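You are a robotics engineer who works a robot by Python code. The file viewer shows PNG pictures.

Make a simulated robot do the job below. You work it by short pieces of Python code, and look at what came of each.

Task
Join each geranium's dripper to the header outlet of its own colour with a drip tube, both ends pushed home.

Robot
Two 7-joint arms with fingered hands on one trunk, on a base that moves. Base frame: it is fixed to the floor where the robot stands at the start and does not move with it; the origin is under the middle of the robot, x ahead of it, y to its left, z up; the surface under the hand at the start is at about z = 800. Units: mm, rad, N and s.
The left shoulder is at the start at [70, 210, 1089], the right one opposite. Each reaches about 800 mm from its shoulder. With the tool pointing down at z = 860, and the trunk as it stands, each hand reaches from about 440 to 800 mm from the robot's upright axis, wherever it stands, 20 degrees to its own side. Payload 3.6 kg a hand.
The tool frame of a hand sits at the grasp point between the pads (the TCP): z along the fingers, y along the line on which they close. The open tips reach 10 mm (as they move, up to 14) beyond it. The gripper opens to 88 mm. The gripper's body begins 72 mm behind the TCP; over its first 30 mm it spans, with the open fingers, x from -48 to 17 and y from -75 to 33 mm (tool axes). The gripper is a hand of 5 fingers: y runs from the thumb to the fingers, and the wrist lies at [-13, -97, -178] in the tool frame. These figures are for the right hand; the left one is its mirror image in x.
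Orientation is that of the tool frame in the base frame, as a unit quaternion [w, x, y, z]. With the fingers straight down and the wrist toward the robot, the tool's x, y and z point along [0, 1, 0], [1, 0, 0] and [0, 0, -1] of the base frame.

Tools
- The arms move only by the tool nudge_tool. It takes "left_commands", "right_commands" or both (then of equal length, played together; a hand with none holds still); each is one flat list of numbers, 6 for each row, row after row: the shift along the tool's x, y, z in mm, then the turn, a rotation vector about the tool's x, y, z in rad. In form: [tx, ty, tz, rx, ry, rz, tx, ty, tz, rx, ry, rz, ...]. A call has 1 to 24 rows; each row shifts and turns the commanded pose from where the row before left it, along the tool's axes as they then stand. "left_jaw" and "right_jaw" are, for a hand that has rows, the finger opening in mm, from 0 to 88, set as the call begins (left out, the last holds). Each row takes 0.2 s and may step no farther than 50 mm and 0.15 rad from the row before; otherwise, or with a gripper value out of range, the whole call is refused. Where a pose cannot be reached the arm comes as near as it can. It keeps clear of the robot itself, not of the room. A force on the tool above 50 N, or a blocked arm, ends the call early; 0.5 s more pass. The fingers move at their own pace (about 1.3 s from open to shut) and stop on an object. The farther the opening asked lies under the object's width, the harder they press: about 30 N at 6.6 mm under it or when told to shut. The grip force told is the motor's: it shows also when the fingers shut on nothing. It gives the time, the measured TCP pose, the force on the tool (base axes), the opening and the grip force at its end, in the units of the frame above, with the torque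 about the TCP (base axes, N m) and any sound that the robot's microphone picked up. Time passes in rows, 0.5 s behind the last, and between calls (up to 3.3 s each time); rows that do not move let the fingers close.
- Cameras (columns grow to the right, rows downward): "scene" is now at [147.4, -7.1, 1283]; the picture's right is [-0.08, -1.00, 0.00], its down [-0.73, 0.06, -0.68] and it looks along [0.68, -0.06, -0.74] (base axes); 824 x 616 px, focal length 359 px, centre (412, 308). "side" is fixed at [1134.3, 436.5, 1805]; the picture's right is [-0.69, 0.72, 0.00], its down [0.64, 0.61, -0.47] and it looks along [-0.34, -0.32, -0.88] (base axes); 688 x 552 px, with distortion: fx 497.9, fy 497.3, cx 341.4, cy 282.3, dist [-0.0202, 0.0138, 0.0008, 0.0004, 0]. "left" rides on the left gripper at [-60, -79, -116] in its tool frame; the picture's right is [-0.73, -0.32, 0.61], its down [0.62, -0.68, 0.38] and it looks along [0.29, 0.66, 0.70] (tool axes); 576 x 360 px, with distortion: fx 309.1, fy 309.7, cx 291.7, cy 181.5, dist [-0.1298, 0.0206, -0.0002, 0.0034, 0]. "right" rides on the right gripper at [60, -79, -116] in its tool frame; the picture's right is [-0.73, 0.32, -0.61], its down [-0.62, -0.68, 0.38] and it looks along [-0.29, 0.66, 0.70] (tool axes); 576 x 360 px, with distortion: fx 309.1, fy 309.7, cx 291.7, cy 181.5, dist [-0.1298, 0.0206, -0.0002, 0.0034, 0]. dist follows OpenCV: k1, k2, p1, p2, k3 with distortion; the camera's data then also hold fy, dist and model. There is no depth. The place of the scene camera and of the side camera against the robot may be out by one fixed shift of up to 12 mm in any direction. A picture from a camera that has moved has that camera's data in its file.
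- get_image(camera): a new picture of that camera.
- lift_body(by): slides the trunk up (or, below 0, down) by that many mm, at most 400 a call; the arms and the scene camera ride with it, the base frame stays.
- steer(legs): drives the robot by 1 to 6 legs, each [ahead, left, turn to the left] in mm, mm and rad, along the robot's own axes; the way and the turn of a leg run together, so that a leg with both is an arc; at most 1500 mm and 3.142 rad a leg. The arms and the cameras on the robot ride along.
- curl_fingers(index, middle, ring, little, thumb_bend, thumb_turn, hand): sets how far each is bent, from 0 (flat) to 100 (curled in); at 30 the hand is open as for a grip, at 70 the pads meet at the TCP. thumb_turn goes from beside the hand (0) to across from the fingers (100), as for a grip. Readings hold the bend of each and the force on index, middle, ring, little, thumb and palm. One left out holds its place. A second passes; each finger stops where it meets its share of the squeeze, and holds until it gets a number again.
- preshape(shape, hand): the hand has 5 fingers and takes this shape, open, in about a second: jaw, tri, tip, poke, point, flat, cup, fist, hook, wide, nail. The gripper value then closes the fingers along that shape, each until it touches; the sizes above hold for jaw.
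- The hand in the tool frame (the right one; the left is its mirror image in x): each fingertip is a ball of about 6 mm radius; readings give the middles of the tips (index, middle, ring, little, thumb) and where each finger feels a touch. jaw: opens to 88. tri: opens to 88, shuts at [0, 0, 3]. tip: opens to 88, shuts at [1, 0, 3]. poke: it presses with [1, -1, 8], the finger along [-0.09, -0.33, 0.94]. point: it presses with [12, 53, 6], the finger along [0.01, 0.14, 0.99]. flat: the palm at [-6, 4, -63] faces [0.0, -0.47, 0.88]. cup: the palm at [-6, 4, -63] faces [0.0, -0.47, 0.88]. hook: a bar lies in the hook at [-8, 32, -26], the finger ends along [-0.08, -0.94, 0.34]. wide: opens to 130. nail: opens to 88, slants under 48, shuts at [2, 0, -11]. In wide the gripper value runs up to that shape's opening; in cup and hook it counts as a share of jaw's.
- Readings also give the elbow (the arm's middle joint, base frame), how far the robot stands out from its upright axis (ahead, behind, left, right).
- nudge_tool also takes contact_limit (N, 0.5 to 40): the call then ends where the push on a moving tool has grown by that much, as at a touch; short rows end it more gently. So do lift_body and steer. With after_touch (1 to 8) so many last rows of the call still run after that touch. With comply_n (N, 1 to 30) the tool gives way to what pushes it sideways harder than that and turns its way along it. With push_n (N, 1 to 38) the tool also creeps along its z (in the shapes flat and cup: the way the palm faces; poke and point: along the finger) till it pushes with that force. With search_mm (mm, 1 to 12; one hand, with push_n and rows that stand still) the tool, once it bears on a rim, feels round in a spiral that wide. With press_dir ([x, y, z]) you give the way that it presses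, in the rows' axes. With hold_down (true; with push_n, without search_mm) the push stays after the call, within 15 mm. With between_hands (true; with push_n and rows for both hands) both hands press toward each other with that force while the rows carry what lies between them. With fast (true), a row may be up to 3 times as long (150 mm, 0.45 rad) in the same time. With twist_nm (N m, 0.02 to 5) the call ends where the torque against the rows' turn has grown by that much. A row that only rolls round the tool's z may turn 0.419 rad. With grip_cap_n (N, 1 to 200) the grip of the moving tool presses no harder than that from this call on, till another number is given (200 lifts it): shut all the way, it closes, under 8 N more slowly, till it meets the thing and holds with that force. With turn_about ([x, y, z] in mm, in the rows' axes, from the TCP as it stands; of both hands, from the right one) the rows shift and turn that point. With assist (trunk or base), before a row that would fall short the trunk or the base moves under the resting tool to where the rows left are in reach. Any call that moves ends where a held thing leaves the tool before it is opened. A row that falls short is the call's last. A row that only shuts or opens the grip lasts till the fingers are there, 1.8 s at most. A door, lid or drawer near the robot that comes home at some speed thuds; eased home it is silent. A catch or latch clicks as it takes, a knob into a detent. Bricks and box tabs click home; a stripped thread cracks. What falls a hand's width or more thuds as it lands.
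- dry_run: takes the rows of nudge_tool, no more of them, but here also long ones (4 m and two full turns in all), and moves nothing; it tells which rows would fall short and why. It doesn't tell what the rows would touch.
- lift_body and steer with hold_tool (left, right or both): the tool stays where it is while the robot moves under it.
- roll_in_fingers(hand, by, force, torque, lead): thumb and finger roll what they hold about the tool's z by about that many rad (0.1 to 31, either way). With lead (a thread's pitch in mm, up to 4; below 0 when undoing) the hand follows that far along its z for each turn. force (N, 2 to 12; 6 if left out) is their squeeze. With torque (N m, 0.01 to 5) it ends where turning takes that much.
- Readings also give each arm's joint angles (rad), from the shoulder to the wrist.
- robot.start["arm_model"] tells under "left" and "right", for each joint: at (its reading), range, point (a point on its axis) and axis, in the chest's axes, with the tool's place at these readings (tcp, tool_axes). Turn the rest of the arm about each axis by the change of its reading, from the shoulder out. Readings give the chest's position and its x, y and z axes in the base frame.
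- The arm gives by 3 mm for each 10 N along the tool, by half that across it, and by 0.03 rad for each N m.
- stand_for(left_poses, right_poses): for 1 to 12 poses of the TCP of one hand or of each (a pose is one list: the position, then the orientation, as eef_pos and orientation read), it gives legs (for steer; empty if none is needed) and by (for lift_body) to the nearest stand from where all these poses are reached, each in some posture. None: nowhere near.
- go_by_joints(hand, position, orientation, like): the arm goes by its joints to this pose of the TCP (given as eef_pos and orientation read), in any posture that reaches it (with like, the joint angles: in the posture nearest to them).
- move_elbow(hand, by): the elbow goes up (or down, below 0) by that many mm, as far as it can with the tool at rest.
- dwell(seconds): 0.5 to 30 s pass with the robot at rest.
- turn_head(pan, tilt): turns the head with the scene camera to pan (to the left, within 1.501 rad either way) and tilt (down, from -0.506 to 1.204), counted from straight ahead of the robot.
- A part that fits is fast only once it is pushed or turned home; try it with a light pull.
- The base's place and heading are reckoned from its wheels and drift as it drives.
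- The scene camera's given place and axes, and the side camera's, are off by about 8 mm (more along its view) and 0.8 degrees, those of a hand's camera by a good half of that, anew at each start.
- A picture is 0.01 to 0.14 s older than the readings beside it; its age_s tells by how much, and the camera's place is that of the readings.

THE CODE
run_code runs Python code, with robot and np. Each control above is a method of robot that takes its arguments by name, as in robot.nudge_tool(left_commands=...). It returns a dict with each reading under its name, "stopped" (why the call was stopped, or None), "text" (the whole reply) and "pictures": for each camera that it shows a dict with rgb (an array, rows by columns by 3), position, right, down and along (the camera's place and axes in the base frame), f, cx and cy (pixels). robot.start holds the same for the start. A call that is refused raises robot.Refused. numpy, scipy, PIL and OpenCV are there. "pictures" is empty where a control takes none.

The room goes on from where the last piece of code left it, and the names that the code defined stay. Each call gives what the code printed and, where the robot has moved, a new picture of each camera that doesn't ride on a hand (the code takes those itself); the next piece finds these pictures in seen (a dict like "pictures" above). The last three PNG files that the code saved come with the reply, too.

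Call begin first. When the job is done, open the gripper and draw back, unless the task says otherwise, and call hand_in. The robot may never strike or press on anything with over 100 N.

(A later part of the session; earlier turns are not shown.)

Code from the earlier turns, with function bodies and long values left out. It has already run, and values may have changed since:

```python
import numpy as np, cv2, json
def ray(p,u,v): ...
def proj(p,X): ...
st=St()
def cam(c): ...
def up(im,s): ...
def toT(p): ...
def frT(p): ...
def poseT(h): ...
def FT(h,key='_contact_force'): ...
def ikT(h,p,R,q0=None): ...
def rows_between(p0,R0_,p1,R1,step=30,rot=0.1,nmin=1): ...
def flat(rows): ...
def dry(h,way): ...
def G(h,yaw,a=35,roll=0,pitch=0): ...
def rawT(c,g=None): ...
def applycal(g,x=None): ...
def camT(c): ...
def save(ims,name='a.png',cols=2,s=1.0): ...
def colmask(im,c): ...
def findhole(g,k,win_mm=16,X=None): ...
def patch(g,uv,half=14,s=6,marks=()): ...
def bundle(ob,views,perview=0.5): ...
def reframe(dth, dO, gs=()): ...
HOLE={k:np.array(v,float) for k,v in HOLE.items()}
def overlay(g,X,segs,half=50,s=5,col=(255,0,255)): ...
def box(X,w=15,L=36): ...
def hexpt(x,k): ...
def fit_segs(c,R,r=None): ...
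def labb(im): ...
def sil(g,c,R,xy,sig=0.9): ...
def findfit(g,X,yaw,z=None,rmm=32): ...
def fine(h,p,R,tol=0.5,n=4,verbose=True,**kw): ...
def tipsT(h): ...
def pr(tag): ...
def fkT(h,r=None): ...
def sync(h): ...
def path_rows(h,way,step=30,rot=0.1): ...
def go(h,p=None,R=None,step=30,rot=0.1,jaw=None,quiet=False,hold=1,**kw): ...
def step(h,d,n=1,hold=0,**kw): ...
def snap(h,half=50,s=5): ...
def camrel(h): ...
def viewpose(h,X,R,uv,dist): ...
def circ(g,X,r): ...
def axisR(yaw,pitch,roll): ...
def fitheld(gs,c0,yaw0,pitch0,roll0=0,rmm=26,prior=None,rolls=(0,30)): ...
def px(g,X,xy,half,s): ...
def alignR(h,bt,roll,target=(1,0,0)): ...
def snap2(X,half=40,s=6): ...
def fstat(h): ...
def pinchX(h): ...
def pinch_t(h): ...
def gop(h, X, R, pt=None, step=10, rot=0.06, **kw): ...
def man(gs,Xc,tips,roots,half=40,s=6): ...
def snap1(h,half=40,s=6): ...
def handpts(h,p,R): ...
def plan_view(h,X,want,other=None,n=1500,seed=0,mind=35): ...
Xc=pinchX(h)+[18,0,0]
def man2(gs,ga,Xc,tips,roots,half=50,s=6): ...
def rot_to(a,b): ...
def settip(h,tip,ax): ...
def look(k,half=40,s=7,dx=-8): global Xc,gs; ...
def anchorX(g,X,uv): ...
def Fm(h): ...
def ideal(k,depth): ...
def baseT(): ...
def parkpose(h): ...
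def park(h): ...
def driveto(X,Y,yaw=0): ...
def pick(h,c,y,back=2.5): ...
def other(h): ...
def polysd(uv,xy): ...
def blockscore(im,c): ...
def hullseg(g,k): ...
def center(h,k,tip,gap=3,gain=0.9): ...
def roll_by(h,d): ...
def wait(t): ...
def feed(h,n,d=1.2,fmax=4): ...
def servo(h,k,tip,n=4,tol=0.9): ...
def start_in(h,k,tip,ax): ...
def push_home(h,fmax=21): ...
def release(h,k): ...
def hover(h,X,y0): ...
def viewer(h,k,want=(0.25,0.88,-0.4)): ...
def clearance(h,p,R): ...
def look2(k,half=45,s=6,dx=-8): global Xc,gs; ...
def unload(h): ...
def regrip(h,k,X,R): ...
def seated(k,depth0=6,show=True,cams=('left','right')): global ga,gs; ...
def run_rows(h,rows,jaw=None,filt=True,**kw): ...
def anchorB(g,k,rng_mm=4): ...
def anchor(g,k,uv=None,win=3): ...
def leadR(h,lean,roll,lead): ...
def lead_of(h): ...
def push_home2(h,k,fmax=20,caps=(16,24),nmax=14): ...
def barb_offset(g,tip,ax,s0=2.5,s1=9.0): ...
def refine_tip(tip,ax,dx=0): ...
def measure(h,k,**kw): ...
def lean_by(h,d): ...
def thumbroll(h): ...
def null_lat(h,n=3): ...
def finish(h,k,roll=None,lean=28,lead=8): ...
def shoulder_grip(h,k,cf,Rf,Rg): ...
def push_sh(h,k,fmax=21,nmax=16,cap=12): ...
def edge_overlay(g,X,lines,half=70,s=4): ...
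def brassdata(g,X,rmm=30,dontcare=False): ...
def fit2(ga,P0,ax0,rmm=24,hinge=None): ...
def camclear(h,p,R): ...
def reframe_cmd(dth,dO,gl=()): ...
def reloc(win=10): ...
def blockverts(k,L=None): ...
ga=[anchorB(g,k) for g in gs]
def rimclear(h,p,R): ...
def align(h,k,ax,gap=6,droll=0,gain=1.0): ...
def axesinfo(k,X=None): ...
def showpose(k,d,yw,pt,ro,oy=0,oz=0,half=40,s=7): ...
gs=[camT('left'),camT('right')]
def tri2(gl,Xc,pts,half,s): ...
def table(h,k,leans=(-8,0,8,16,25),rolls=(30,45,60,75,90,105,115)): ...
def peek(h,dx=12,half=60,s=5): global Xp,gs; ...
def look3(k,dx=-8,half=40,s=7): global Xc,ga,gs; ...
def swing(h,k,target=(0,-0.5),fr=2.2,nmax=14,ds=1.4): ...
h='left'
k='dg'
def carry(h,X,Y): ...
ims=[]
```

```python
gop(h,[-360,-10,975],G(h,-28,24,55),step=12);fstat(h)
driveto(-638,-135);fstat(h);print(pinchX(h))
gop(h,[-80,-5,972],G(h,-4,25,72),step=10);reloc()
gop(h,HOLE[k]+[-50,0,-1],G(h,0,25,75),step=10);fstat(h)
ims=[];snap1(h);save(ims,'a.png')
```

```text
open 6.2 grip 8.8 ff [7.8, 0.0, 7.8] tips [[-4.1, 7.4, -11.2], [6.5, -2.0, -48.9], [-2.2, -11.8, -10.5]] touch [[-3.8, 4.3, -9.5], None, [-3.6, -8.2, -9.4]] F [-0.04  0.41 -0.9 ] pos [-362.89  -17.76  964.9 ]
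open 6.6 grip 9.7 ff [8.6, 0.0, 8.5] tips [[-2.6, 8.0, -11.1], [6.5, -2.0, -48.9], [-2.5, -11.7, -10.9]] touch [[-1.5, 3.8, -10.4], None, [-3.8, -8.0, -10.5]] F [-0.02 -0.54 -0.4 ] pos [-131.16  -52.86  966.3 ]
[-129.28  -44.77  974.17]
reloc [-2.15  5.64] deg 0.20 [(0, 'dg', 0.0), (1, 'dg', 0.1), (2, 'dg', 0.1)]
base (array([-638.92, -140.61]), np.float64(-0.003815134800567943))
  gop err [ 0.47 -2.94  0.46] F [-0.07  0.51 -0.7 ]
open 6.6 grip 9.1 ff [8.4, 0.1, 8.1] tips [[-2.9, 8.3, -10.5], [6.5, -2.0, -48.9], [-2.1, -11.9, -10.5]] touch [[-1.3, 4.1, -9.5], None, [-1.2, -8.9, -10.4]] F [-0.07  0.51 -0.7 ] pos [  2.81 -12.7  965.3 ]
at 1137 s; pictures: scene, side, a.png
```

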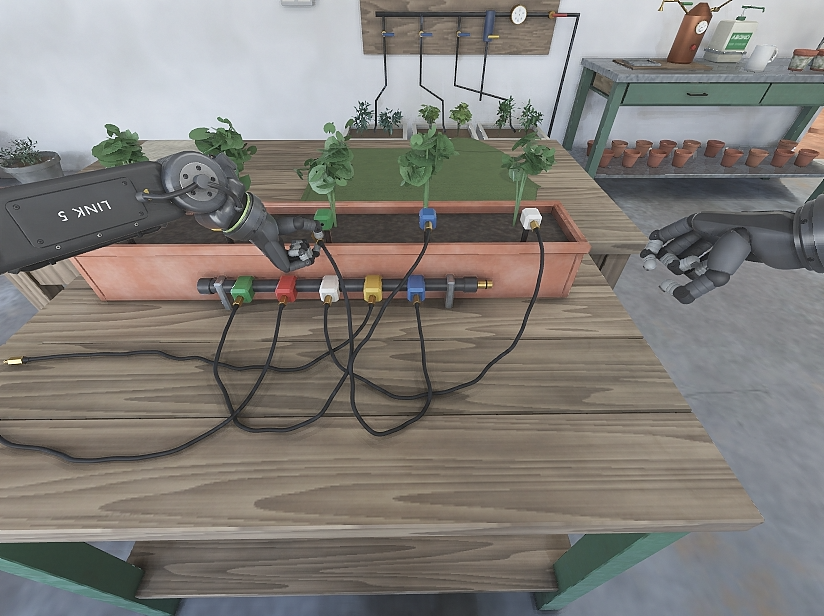

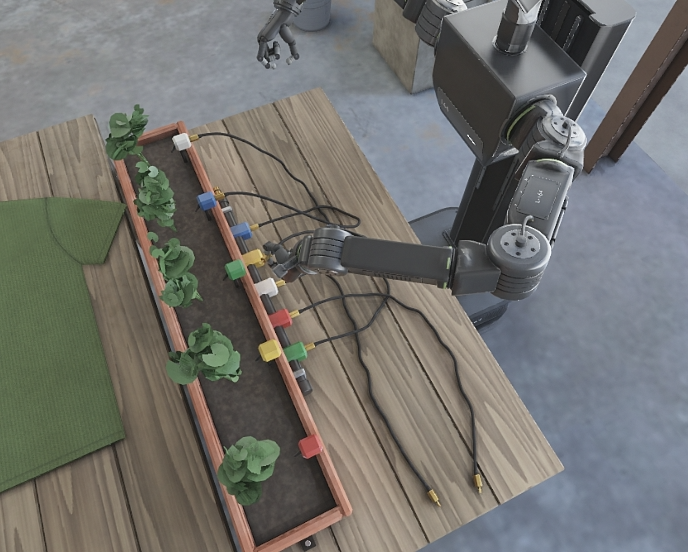

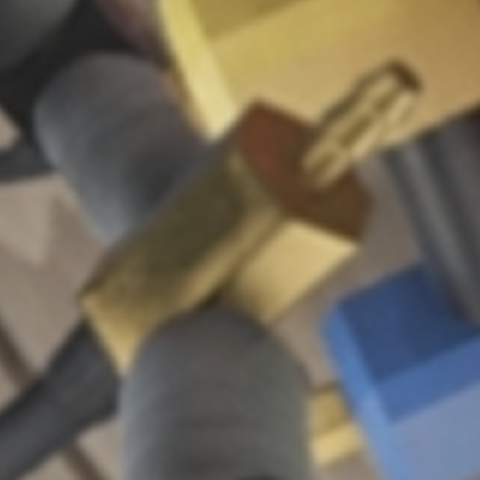

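```python
def dens(pl,n=12):
    pl=np.array(pl,float);return np.concatenate([a+(b-a)*np.linspace(0,1,n,endpoint=False)[:,None] for a,b in zip(pl[:-1],pl[1:])]+[pl[-1:]])
def trace(sc_px,sd_px):
    g1,g2=camT('scene'),camT('side');L=dens(sd_px,30);out=[]
    for u,v in sc_px:
        o,d=ray(g1,u,v);zs=np.arange(803,985,2.);P=o+d*((zs-o[2])/d[2])[:,None];q=proj(g2,P);e=np.linalg.norm(q[:,None]-L[None],axis=2).min(1);i=np.argmin(e);out.append(P[i])
    return np.array(out)
legE=trace([(428,232),(415,262),(395,292),(370,325),(355,360),(352,400),(378,435)],[(222,193),(245,194),(280,200),(320,215),(355,228)]);print(legE)
def viewer2(h,k,want,obst,move=True,mind=15):
    o=other(h);want=np.array(want,float)*[1,1 if o=='right' else -1,1]
    B,rb=handpts(h,*st.cmd[h]);O=np.concatenate([dens(p,6) for p in obst])
    pv=plan_view(o,HOLE[k]+[-15,0,0],want,(np.r_[B,O],np.r_[rb+35-mind,np.full(len(O),3.)]),n=9000,mind=mind);s=1 if o=='left' else -1
    if move and pv is not None:
        go(o,pv[0]+[-30,s*20,80],pv[1],quiet=True);go(o,*pv,contact_limit=3,quiet=True)
    return pv
pv=viewer2(h,k,(0.3,0.85,-0.42),[legE],move=False)
```

```text
[[   3.27 -176.81  983.  ]
 [ -66.27 -155.25  975.  ]
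 [-107.48 -126.64  953.  ]
 [-150.76  -93.1   931.  ]
 [-190.25  -74.23  905.  ]
 [-223.17  -69.17  861.  ]
 [-243.17 -101.86  803.  ]]
view [ -41.41 -148.18  933.71] [ 0.36  0.85 -0.39] (89, 60, 31, array([ 84., 102.]), 257, 14) mg 0.76
at 1138 s; pictures: none, as the robot has not moved
```

```python
legE2=np.r_[[[40,-180,972]],legE];legE2[1,2]=976
legD=np.array([[40,-360,972],[-20,-360,965],[-80,-335,930],[-130,-290,870]],float)
def curtain(L): return [L-[0,0,dz] for dz in(0,20,40,60,80,100)]
pv=viewer2(h,k,(0.3,0.8,-0.5),curtain(legE2)+[legD],move=False,mind=14)
A,ra=handpts('right',*pv);print((A-np.c_[0*ra,0*ra,ra]).round(0)[np.argsort(A[:,2]-ra)[:5]]);print(pv[0]+pv[1]@st.rel['right'][0])
```

```text
view [  -5.25  -93.31 1008.31] [ 0.5   0.66 -0.55] (103, 52, -9, array([232., 200.]), 254, 14) mg 0.64
[[  46. -131.  992.]
 [ -25.  -95.  995.]
 [  14.  -86. 1001.]
 [  31. -162. 1003.]
 [ -43. -204. 1006.]]
[ -92.26 -168.48 1110.58]
at 1138 s; pictures: none, as the robot has not moved
```

```python
o='right'
go(o,pv[0]+[-90,-60,70],pv[1],quiet=True);go(o,pv[0]+[-20,-10,30],pv[1],quiet=True,step=20);go(o,*pv,contact_limit=3,quiet=True)
a0=st.cmd[h][1]@np.array([-0.99,0,-0.13]);print(a0)
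gop(h,HOLE[k]+[-38,5,-1],None,step=6)
tip,ax=measure(h,k,ax0=a0);print(st.bt);fstat(h)
```

```text
right at [ -27.38 -100.51 1038.9 ] err [-2.13  2.79  0.59] 0.003 F [ 1.17 -0.02 -0.7 ] open 24.7 grip 0.1
[0.84 0.52 0.14]
tip-hole [-7.36  5.84 -9.22] yaw -10.3 pitch -6.2 dx 7.9 cost 907 pinch behind centre 8.2 shifts [array([-0.5, -0.5,  0.3]), array([-0.2, -0.4, -0.6])]
   refined tip-hole [-7.51  4.78 -8.85] [np.float64(-1.1), np.float64(-0.3)]
[-0.8   0.06  0.59]
open 6.6 grip 9.3 ff [8.7, 0.0, 8.6] tips [[-3.8, 8.5, -11.0], [6.5, -2.0, -48.9], [-2.8, -12.3, -11.6]] touch [[-1.2, 4.3, -10.4], None, [-3.6, -8.4, -11.2]] F [ 0.78  0.48 -0.3 ] pos [ 14.32  -5.3  961.6 ]
at 1147 s; pictures: scene, side, a.png
```

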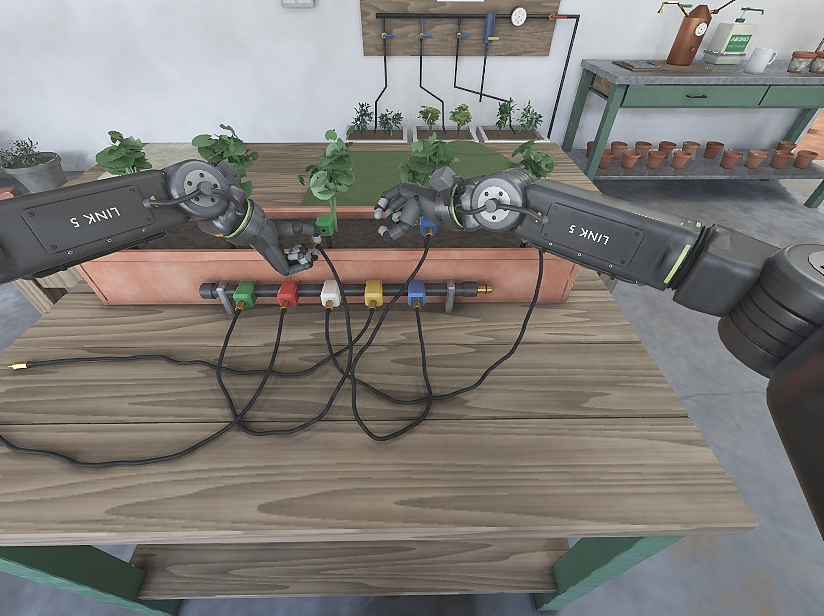

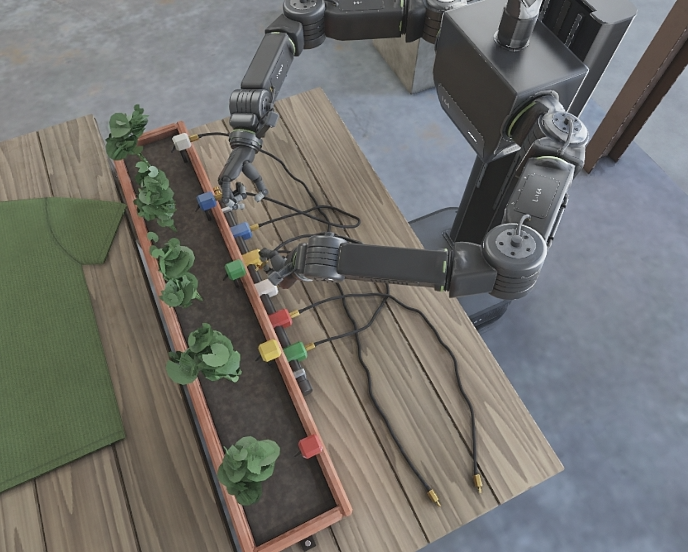

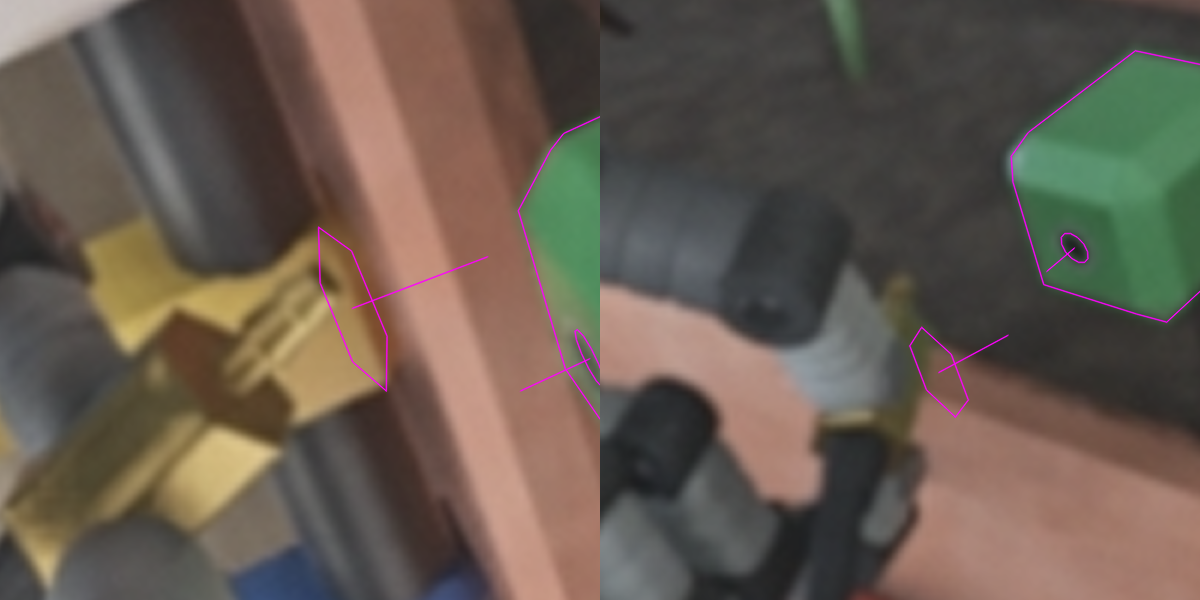

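```python
Pt,e1=tri2(ga,Xc,[(328,279),(302,282)],50,6);Pr,e2=tri2(ga,Xc,[(38,545),(262,430)],50,6)
a=Pt-Pr;print(Pt-HOLE[k],e1,Pr-HOLE[k],e2,np.linalg.norm(a),Pt-pinchX(h));a/=np.linalg.norm(a)
print('yaw',np.degrees(np.arctan2(a[1],a[0])),'pitch',np.degrees(np.arcsin(a[2])),'in tool',st.cmd[h][1].T@a)
settip(h,Pt,a)
table(h,k,leans=(8,14,20),rolls=(60,70,80,90))
for ro in(70,80,90): print(ro,G(h,0,14,ro)@st.bt)
```

```text
[-16.74  18.44   0.24] [0.0, 0.0] [-43.     2.78  -2.43] [2.1, 2.1] 30.685004980877547 [20.93 12.98  4.11]
yaw 30.80000564035093 pitch 4.9805992165667305 in tool [-0.99  0.05 -0.11]
8 60: e0 m0.22 c41 r12 | 70: e0 m0.24 c41 r5 | 80: e0 m0.25 c41 r0 | 90: e0 m0.23 c41 r-1
14 60: e0 m0.32 c53 r14 | 70: e0 m0.36 c53 r7 | 80: e0 m0.37 c53 r3 | 90: e0 m0.37 c53 r3
20 60: e0 m0.41 c65 r15 | 70: e0 m0.45 c65 r9 | 80: e0 m0.48 c65 r6 | 90: e0 m0.50 c65 r6
70 [0.94 0.34 0.07]
80 [0.94 0.35 0.01]
90 [ 0.94  0.34 -0.05]
at 1147 s; pictures: none, as the robot has not moved
```

```python
R=G(h,0,13,75)
gop(h,HOLE[k]+[-6,-1,0],R,pt=st.tt,step=4,rot=0.03);wait(1.5)
look3(k);axesinfo(k);fstat(h)
```

```text
left pos [ 21.  84. 102.] [('X', [1.96, -1.19]), ('Y', [-1.13, -1.43]), ('Z', [0.53, 1.42])]
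right pos [-127. -171.  141.] [('X', [0.82, -0.69]), ('Y', [-0.87, -0.29]), ('Z', [-0.32, -0.98])]
open 6.4 grip 9.6 ff [8.1, 0.1, 7.9] tips [[-3.1, 7.8, -9.1], [6.5, -2.0, -48.9], [-1.5, -11.5, -10.9]] touch [[-1.6, 3.7, -9.0], None, [-1.8, -8.7, -10.6]] F [-0.73  0.27 -0.2 ] pos [ 19.4  -18.35 964.3 ]
at 1151 s; pictures: scene, side, a.png
```

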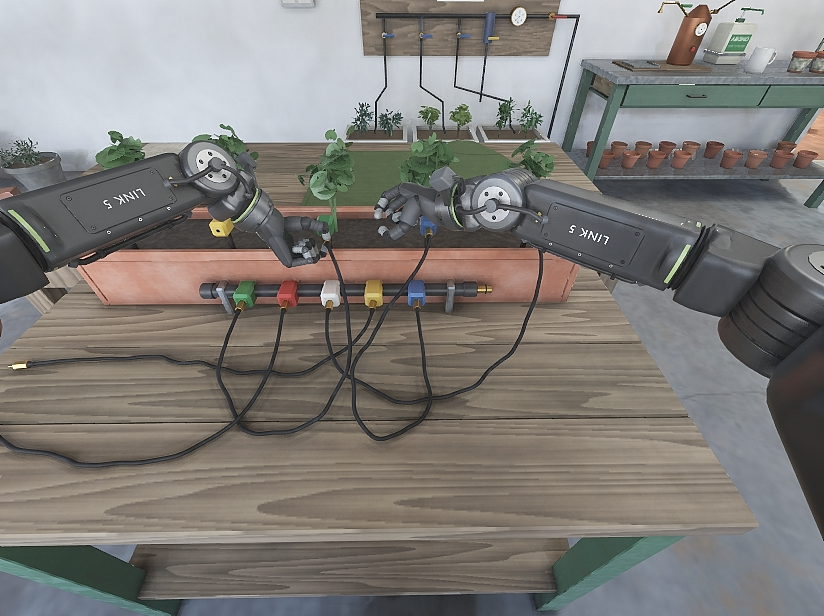

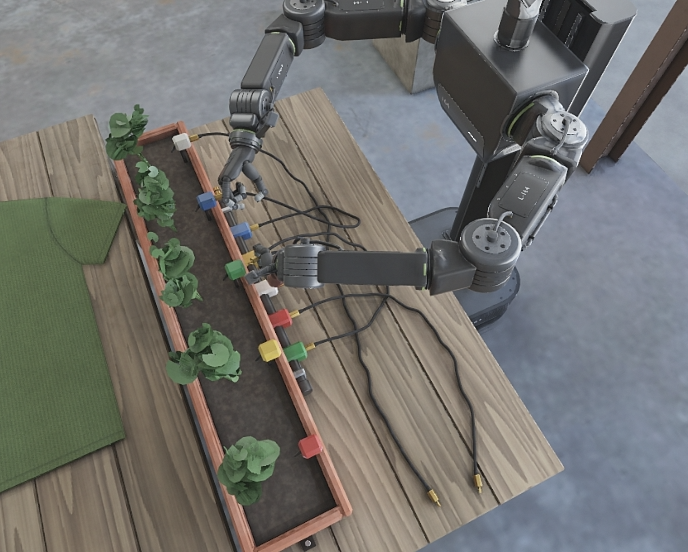

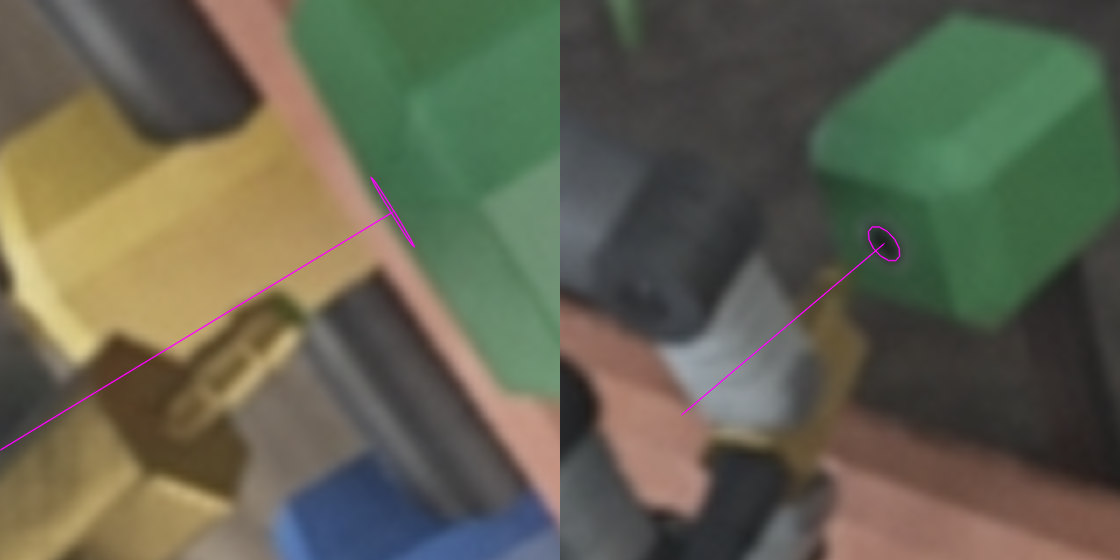

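```python
Pt,e1=tri2(ga,Xc,[(286,308),(274,276)],40,7);print(Pt-HOLE[k],e1,Pt-pinchX(h))
e=HOLE[k]+[-2.5,-0.7,0]-Pt;step(h,e,n=3,hold=4);print(Fm(h),pinchX(h)-HOLE[k])
look3(k,dx=-5,half=28,s=10)
```

```text
[-8.78 -0.63  1.54] [0.3, 0.3] [22.07  8.28  3.13]
[ 0.21 -0.13 -0.12] [-24.94  -8.86  -2.29]
at 1153 s; pictures: scene, side, a.png
```

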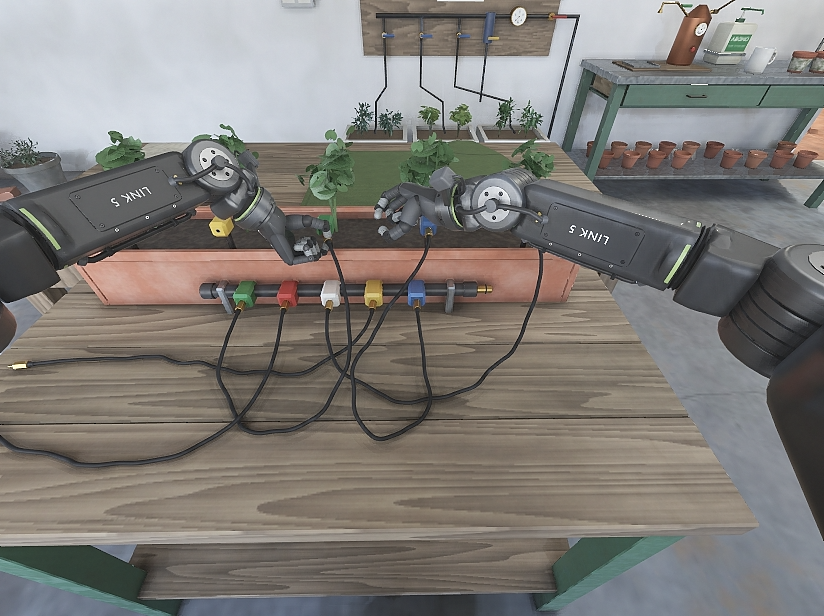

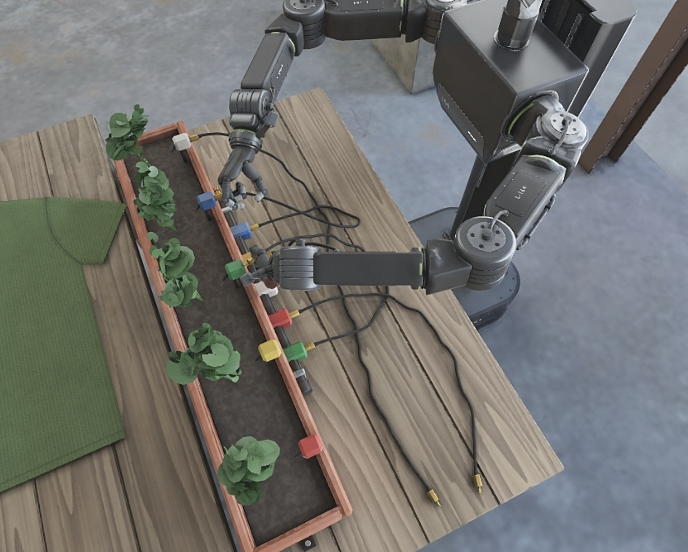

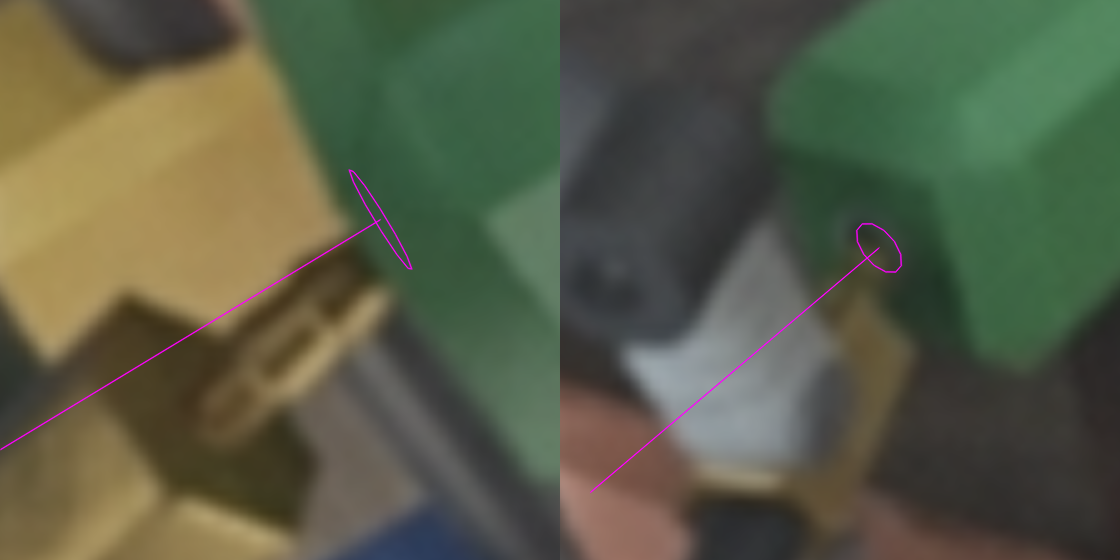

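```python
def look3(k,dx=-8,half=40,s=7,B=False):
    global gs,ga,Xc
    Xc=HOLE[k]+[dx,0,0];gs=[camT('left'),camT('right')];ga=[anchorB(g,k) if B else anchor(g,k) for g in gs]
    save([overlay(g,Xc,ideal(k,0)[1:]+[np.array([HOLE[k],HOLE[k]+[-35,0,0]])],half,s) for g in ga],'a.png')
step(h,[1.0,1.2,0],hold=3);print(Fm(h),pinchX(h)-HOLE[k])
for i in range(6):
    step(h,[1.0,0.3,0],hold=3,filt=False);F=Fm(h);print(pinchX(h)-HOLE[k],F)
    if F[0]<-1.6:break
look3(k,half=35,s=8,B=True)
```

```text
[-0.16  0.11 -0.63] [-22.78  -8.64  -2.09]
[-22.6   -7.94  -3.09] [ 0.11  0.17 -0.07]
[-21.52  -7.14  -3.39] [-0.58 -0.58 -0.93]
[-21.46  -7.01  -3.39] [-1.63 -0.55 -1.04]
at 1157 s; pictures: scene, side, a.png
```

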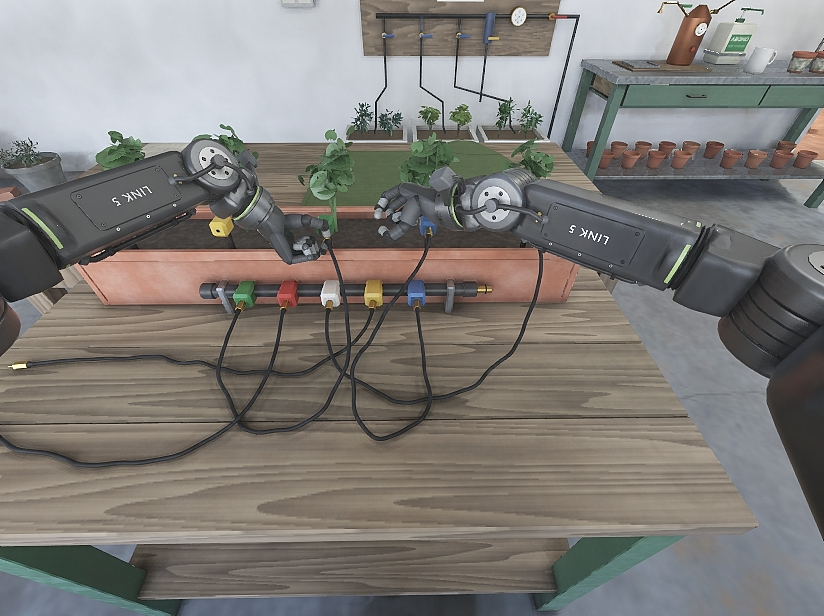

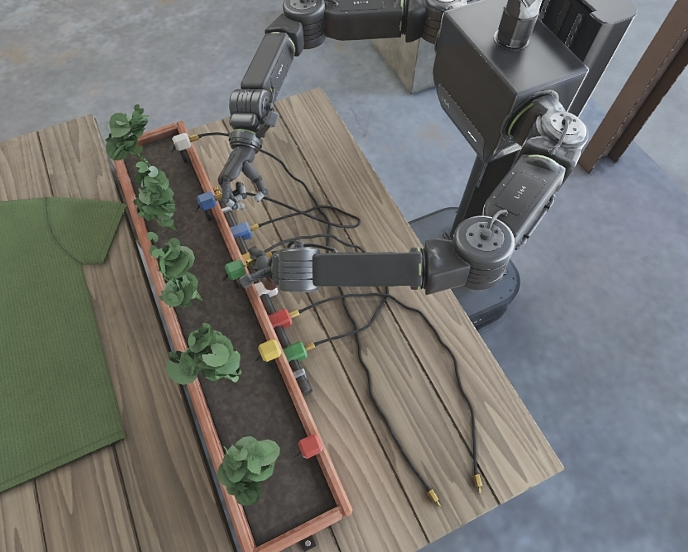

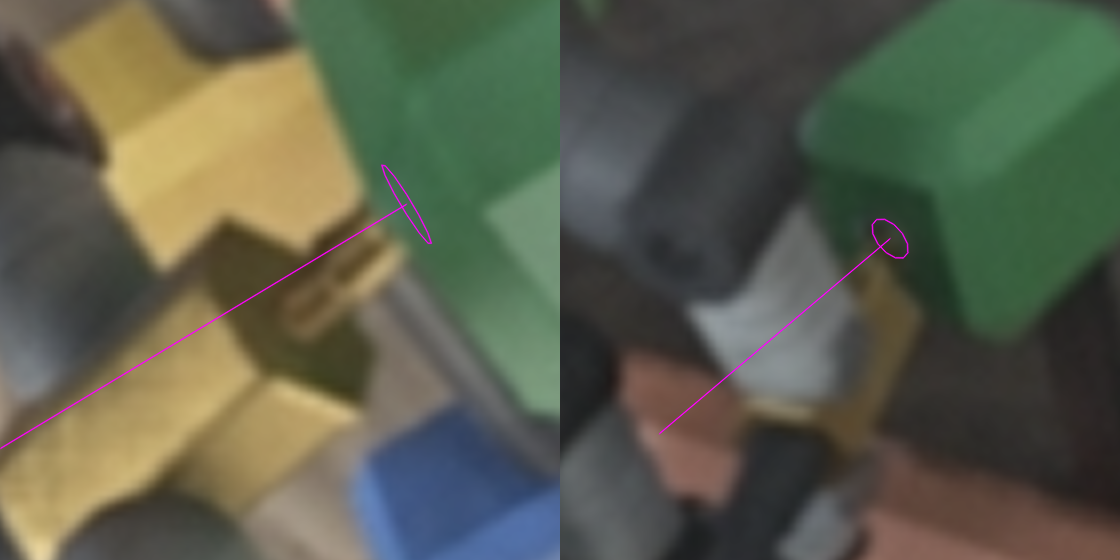

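```python
swing(h,k,target=(-1.5,-2.0),nmax=5,fr=2.6,ds=1.3)
step(h,[0,0,0],hold=3,filt=False);print(pinchX(h)-HOLE[k],Fm(h));fstat(h)
look3(k,dx=-12,half=35,s=8,B=True)
```

```text
[-20.6, -4.4, -2.7] F[-2.6, -0.9, -1.0]
[-22.6, -5.5, -2.8] F[-2.7, -0.8, -1.6]
[-21.5, -2.7, -2.4] F[-2.4, -1.2, -1.5]
[-21.9, -2.2, -2.1] F[-1.5, -1.3, -1.6]
[-22.03  -2.54  -1.7 ] [-1.59 -1.31 -1.33]
open 6.0 grip 8.8 ff [8.3, 0.0, 7.1] tips [[-3.1, 7.8, -9.1], [6.5, -2.0, -48.9], [-1.4, -12.6, -11.4]] touch [[-2.7, 4.8, -10.3], None, [-1.2, -6.5, -11.8]] F [-2.16 -1.39 -1.8 ] pos [ 28.33 -12.07 963.6 ]
at 1160 s; pictures: scene, side, a.png
```

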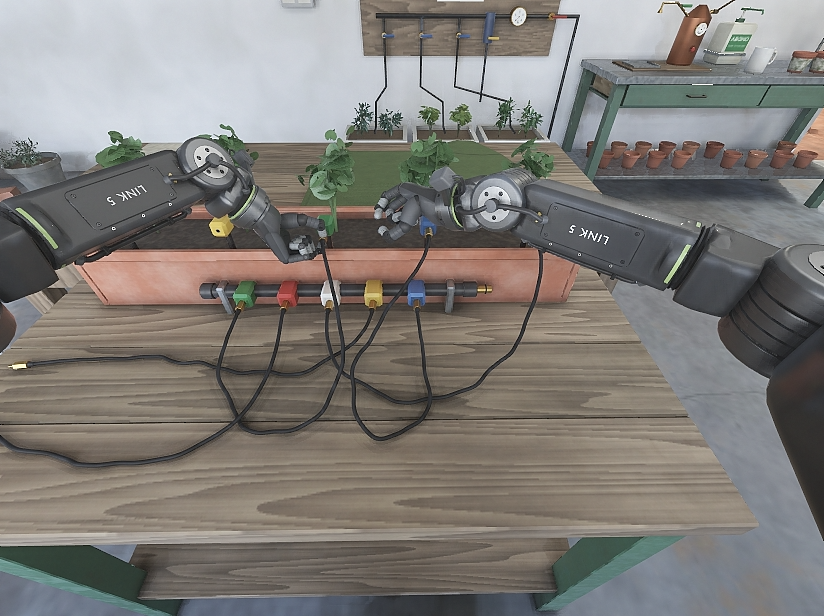

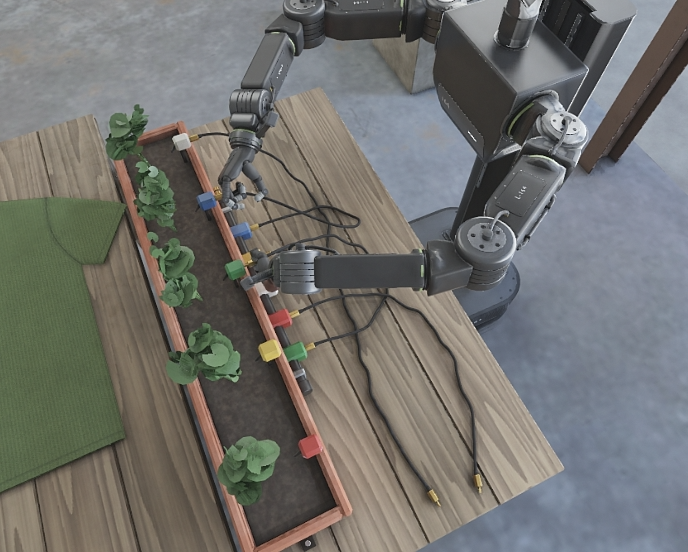

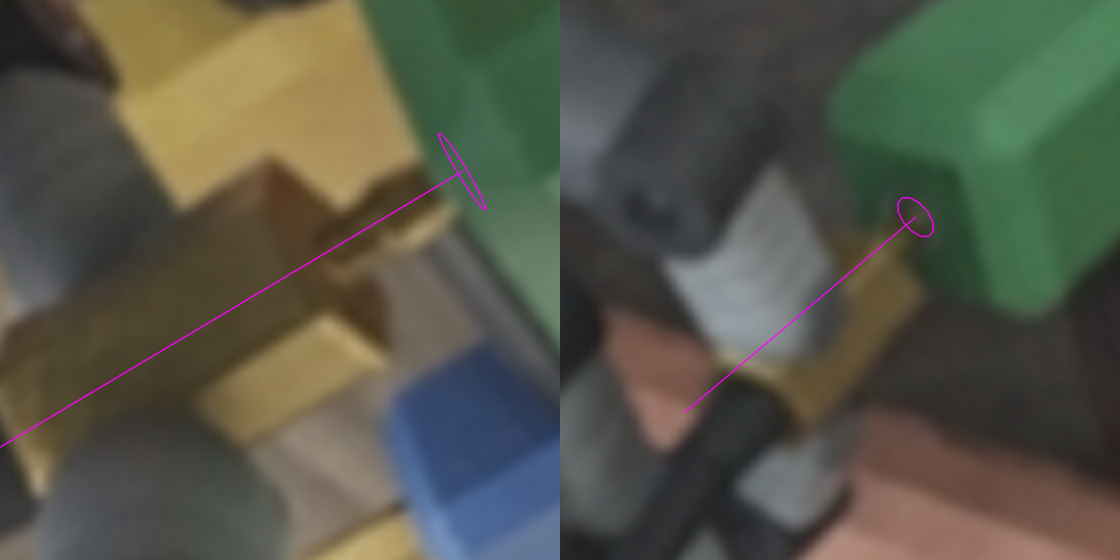

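```python
step(h,[0.3,1.8,2.0],n=2,hold=3,filt=False);print(pinchX(h)-HOLE[k],Fm(h))
step(h,[0,0,0],hold=2,filt=False,jaw=0,grip_cap_n=14)
st.x0=st.cmd[h][0][0]-3
feed(h,4,1.1,5.5);print(pinchX(h)-HOLE[k],lead_of(h));fstat(h)
look3(k,dx=-12,half=35,s=8,B=True)
```

```text
[-21.16   0.04   0.25] [-2.73 -1.02 -2.11]
4.1/3.8 F[-4.1, -1.1, -1.5] | 5.2/3.8 F[-4.5, -1.1, -1.3] | 6.3/4.7 F[-5.1, -1.3, -1.5] | 7.4/5.3 F[-5.0, -0.8, -1.9]
[-19.14   0.07   1.27] -2.66471904331987
open 5.5 grip 14.1 ff [13.3, 0.0, 11.9] tips [[-3.1, 7.8, -9.1], [6.5, -2.0, -48.9], [-1.0, -11.0, -11.8]] touch [[-3.4, 4.8, -10.6], None, [-1.0, -6.9, -11.0]] F [-4.82 -1.68 -1.3 ] pos [ 31.46  -9.81 967.3 ]
at 1166 s; pictures: scene, side, a.png
```

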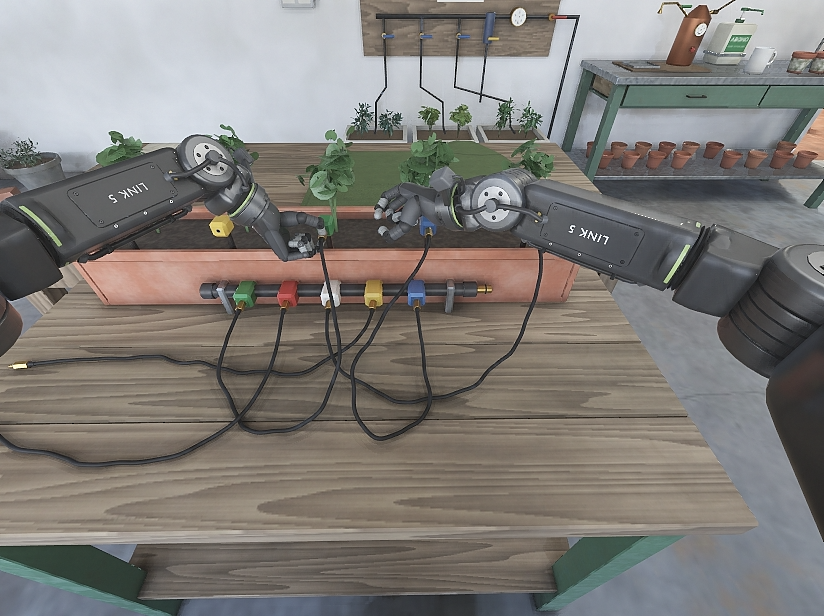

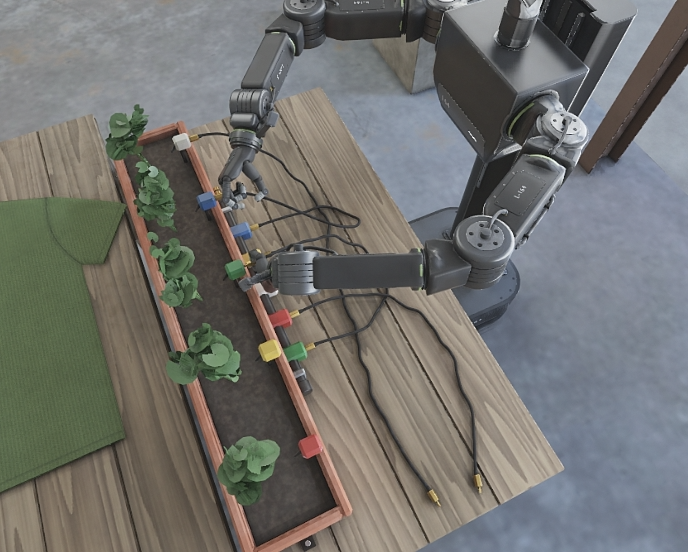

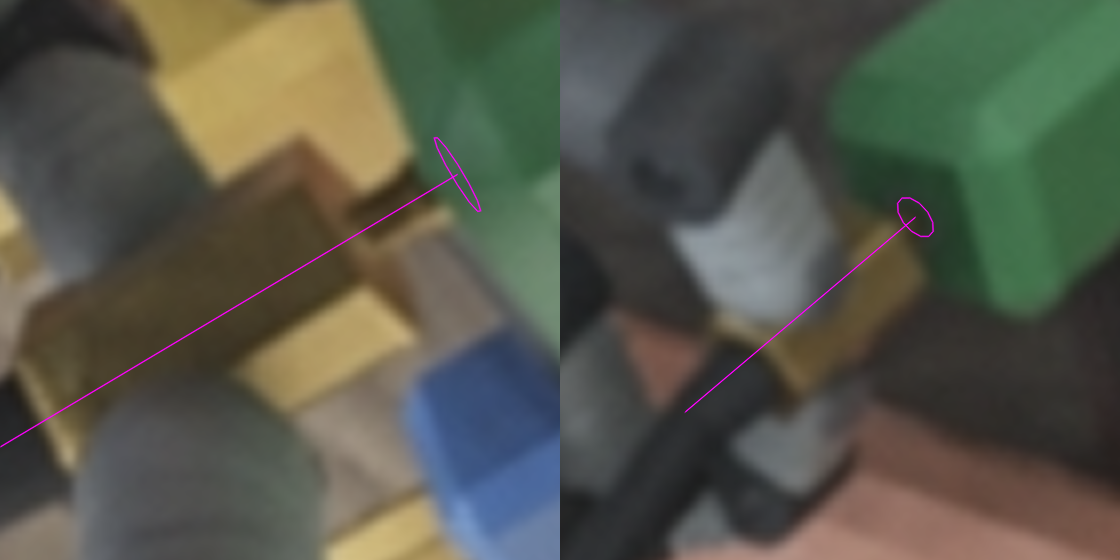

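```python
step(h,[0,0,0],hold=2,filt=False,jaw=0,grip_cap_n=19)
s=feed(h,7,1.1,11);print(s,pinchX(h)-HOLE[k],lead_of(h));fstat(h)
look3(k,dx=-12,half=35,s=8,B=True)
```

```text
8.5/6.1 F[-6.4, -0.3, -2.6] | 9.6/6.9 F[-7.9, -0.7, -2.4] | 10.7/8.0 F[-9.6, -0.6, -2.5] | 11.8/7.7 F[-11.7, -0.0, -3.2]
False [-17.09   0.65  -1.69] -3.351727063029447
open 5.6 grip 19.3 ff [18.0, 0.1, 15.7] tips [[-3.1, 7.8, -9.1], [6.5, -2.0, -48.9], [-0.2, -10.0, -11.4]] touch [[-4.0, 5.2, -11.0], None, [-0.5, -6.9, -12.1]] F [-13.45   0.93  -1.5 ] pos [ 33.85  -9.08 964.9 ]
at 1170 s; pictures: scene, side, a.png
```

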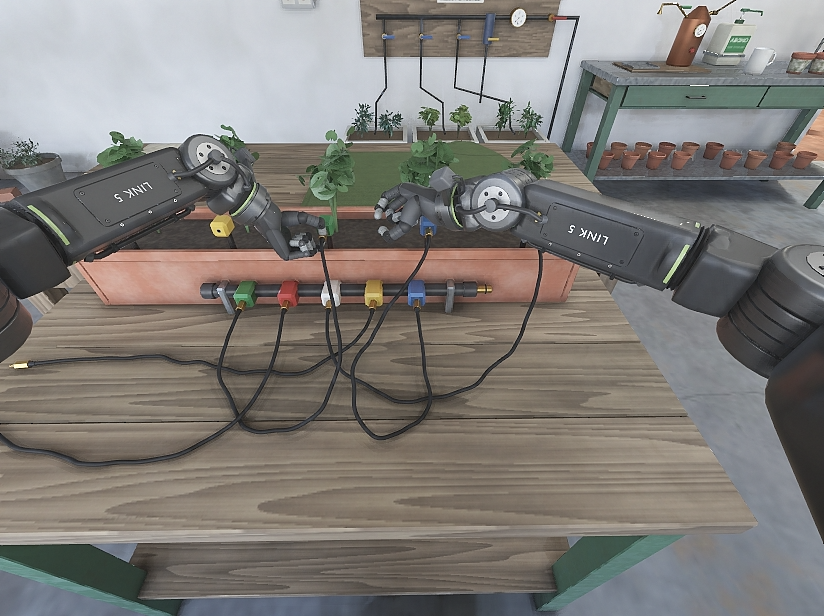

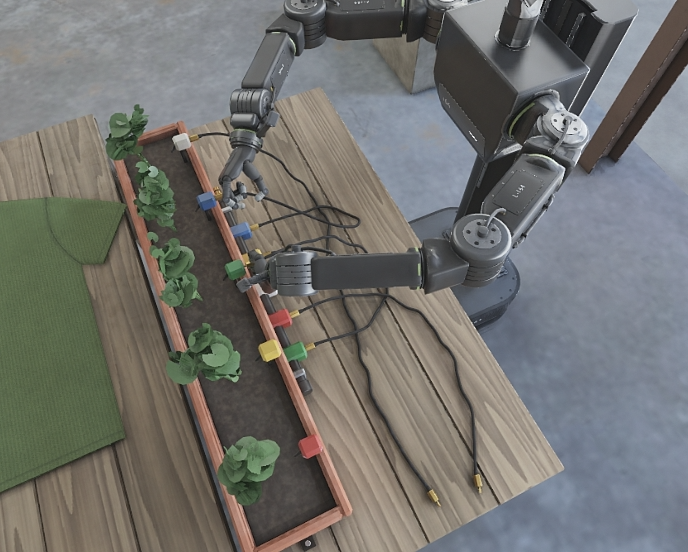

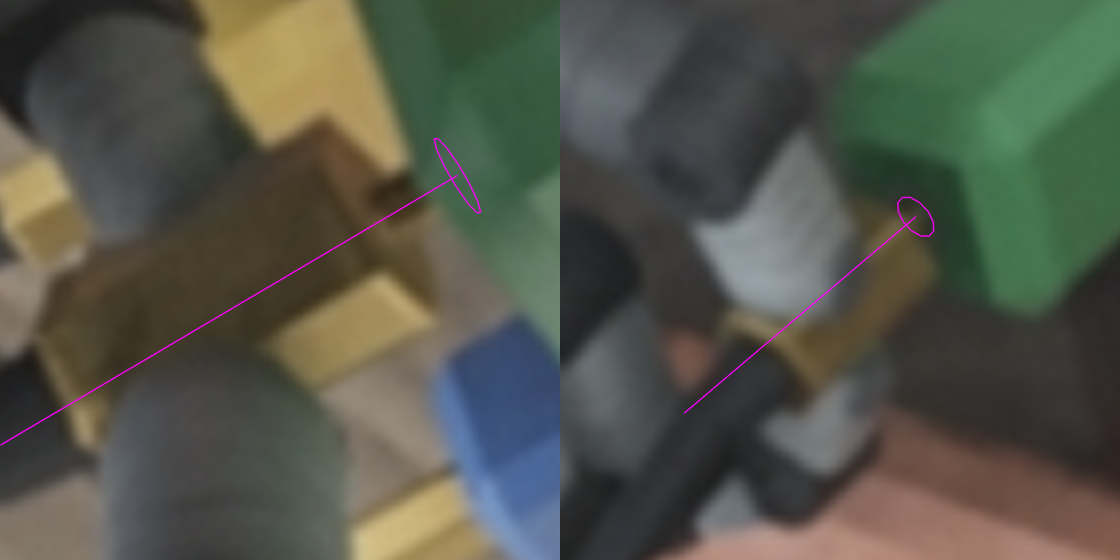

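```python
unload(h);null_lat(h,2)
step(h,[0,0,0],n=4,jaw=24,filt=False)
Rg=leadR(h,25,72,5)
gop(h,HOLE[k]+[-31,0,0]-2*Rg[:,2],Rg,step=2,rot=0.03,contact_limit=3)
xs,(cf,Rf)=seated(k,7)
```

```text
unloaded [-0.04 -1.07  0.05] [ 33.23   1.05 970.  ]
lat [-0.04 -1.07  0.05]
depth 2.0 yaw -7.7 pitch 12.8 roll 20 off [-0.58  0.98] cost 396
at 1177 s; pictures: scene, side, a.png
```

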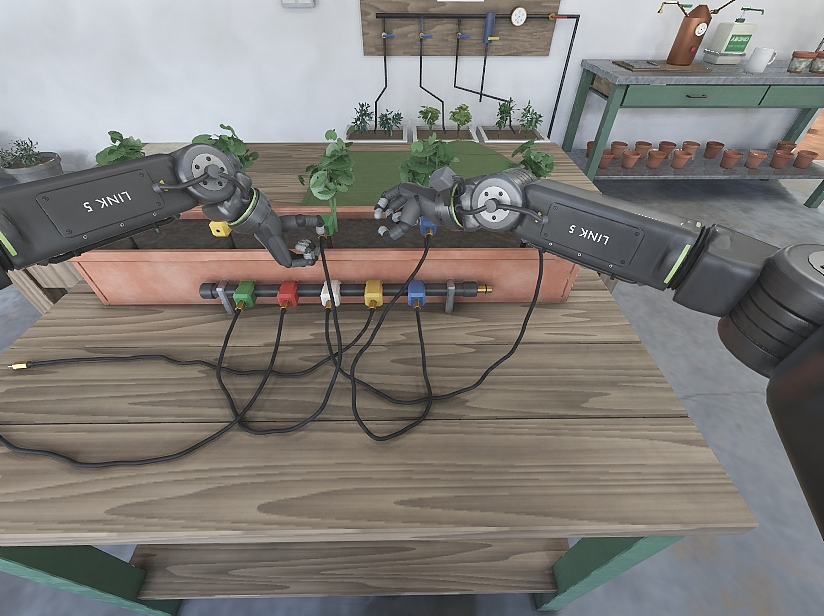

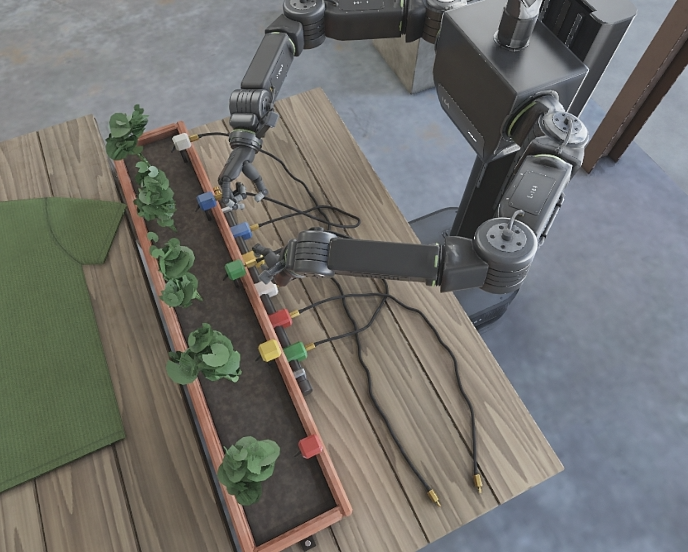

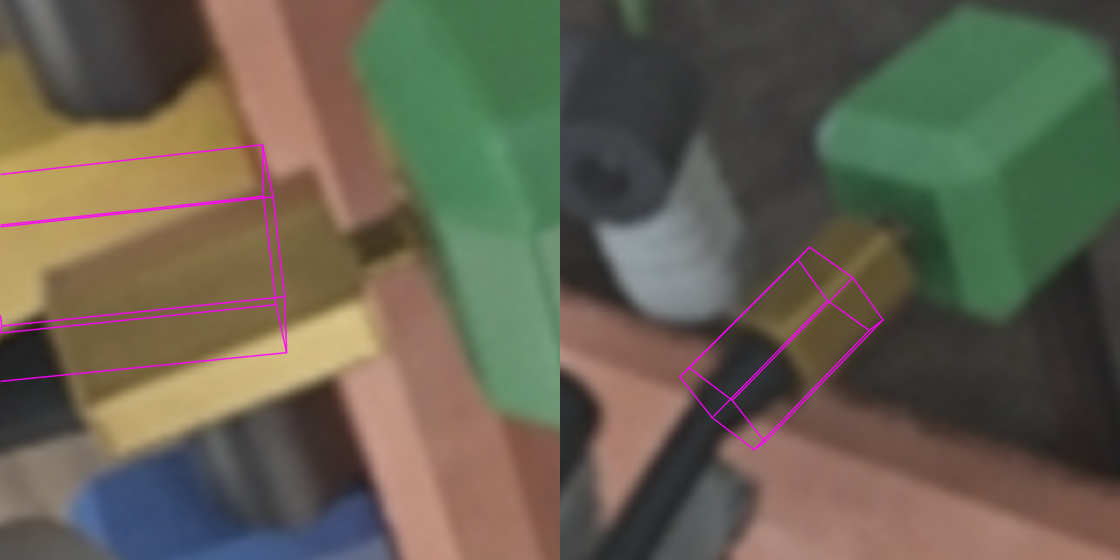

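```python
Xq=HOLE[k]+[-10,0,0]
Pf,e1=tri2(ga,Xq,[(345,263),(316,262)],40,7);Pr,e2=tri2(ga,Xq,[(76,361),(207,363)],40,7);print(Pf-HOLE[k],e1,Pr-HOLE[k],e2)
a=HOLE[k]+[3,0,0]-Pr;L=np.linalg.norm(a);a/=L;yw,pt_=np.degrees(np.arctan2(a[1],a[0])),np.degrees(np.arcsin(a[2]));print(35-L,yw,pt_)
cf,Rf=showpose(k,35-L,yw,pt_,10);d0=35-L
```

```text
[-5.31 -1.21 -0.46] [0.2, 0.2] [-24.65  -1.51  -1.13] [0.0, 0.0]
7.2871429676299755 3.1300047790944485 2.340413011267582
at 1177 s; pictures: a.png
```

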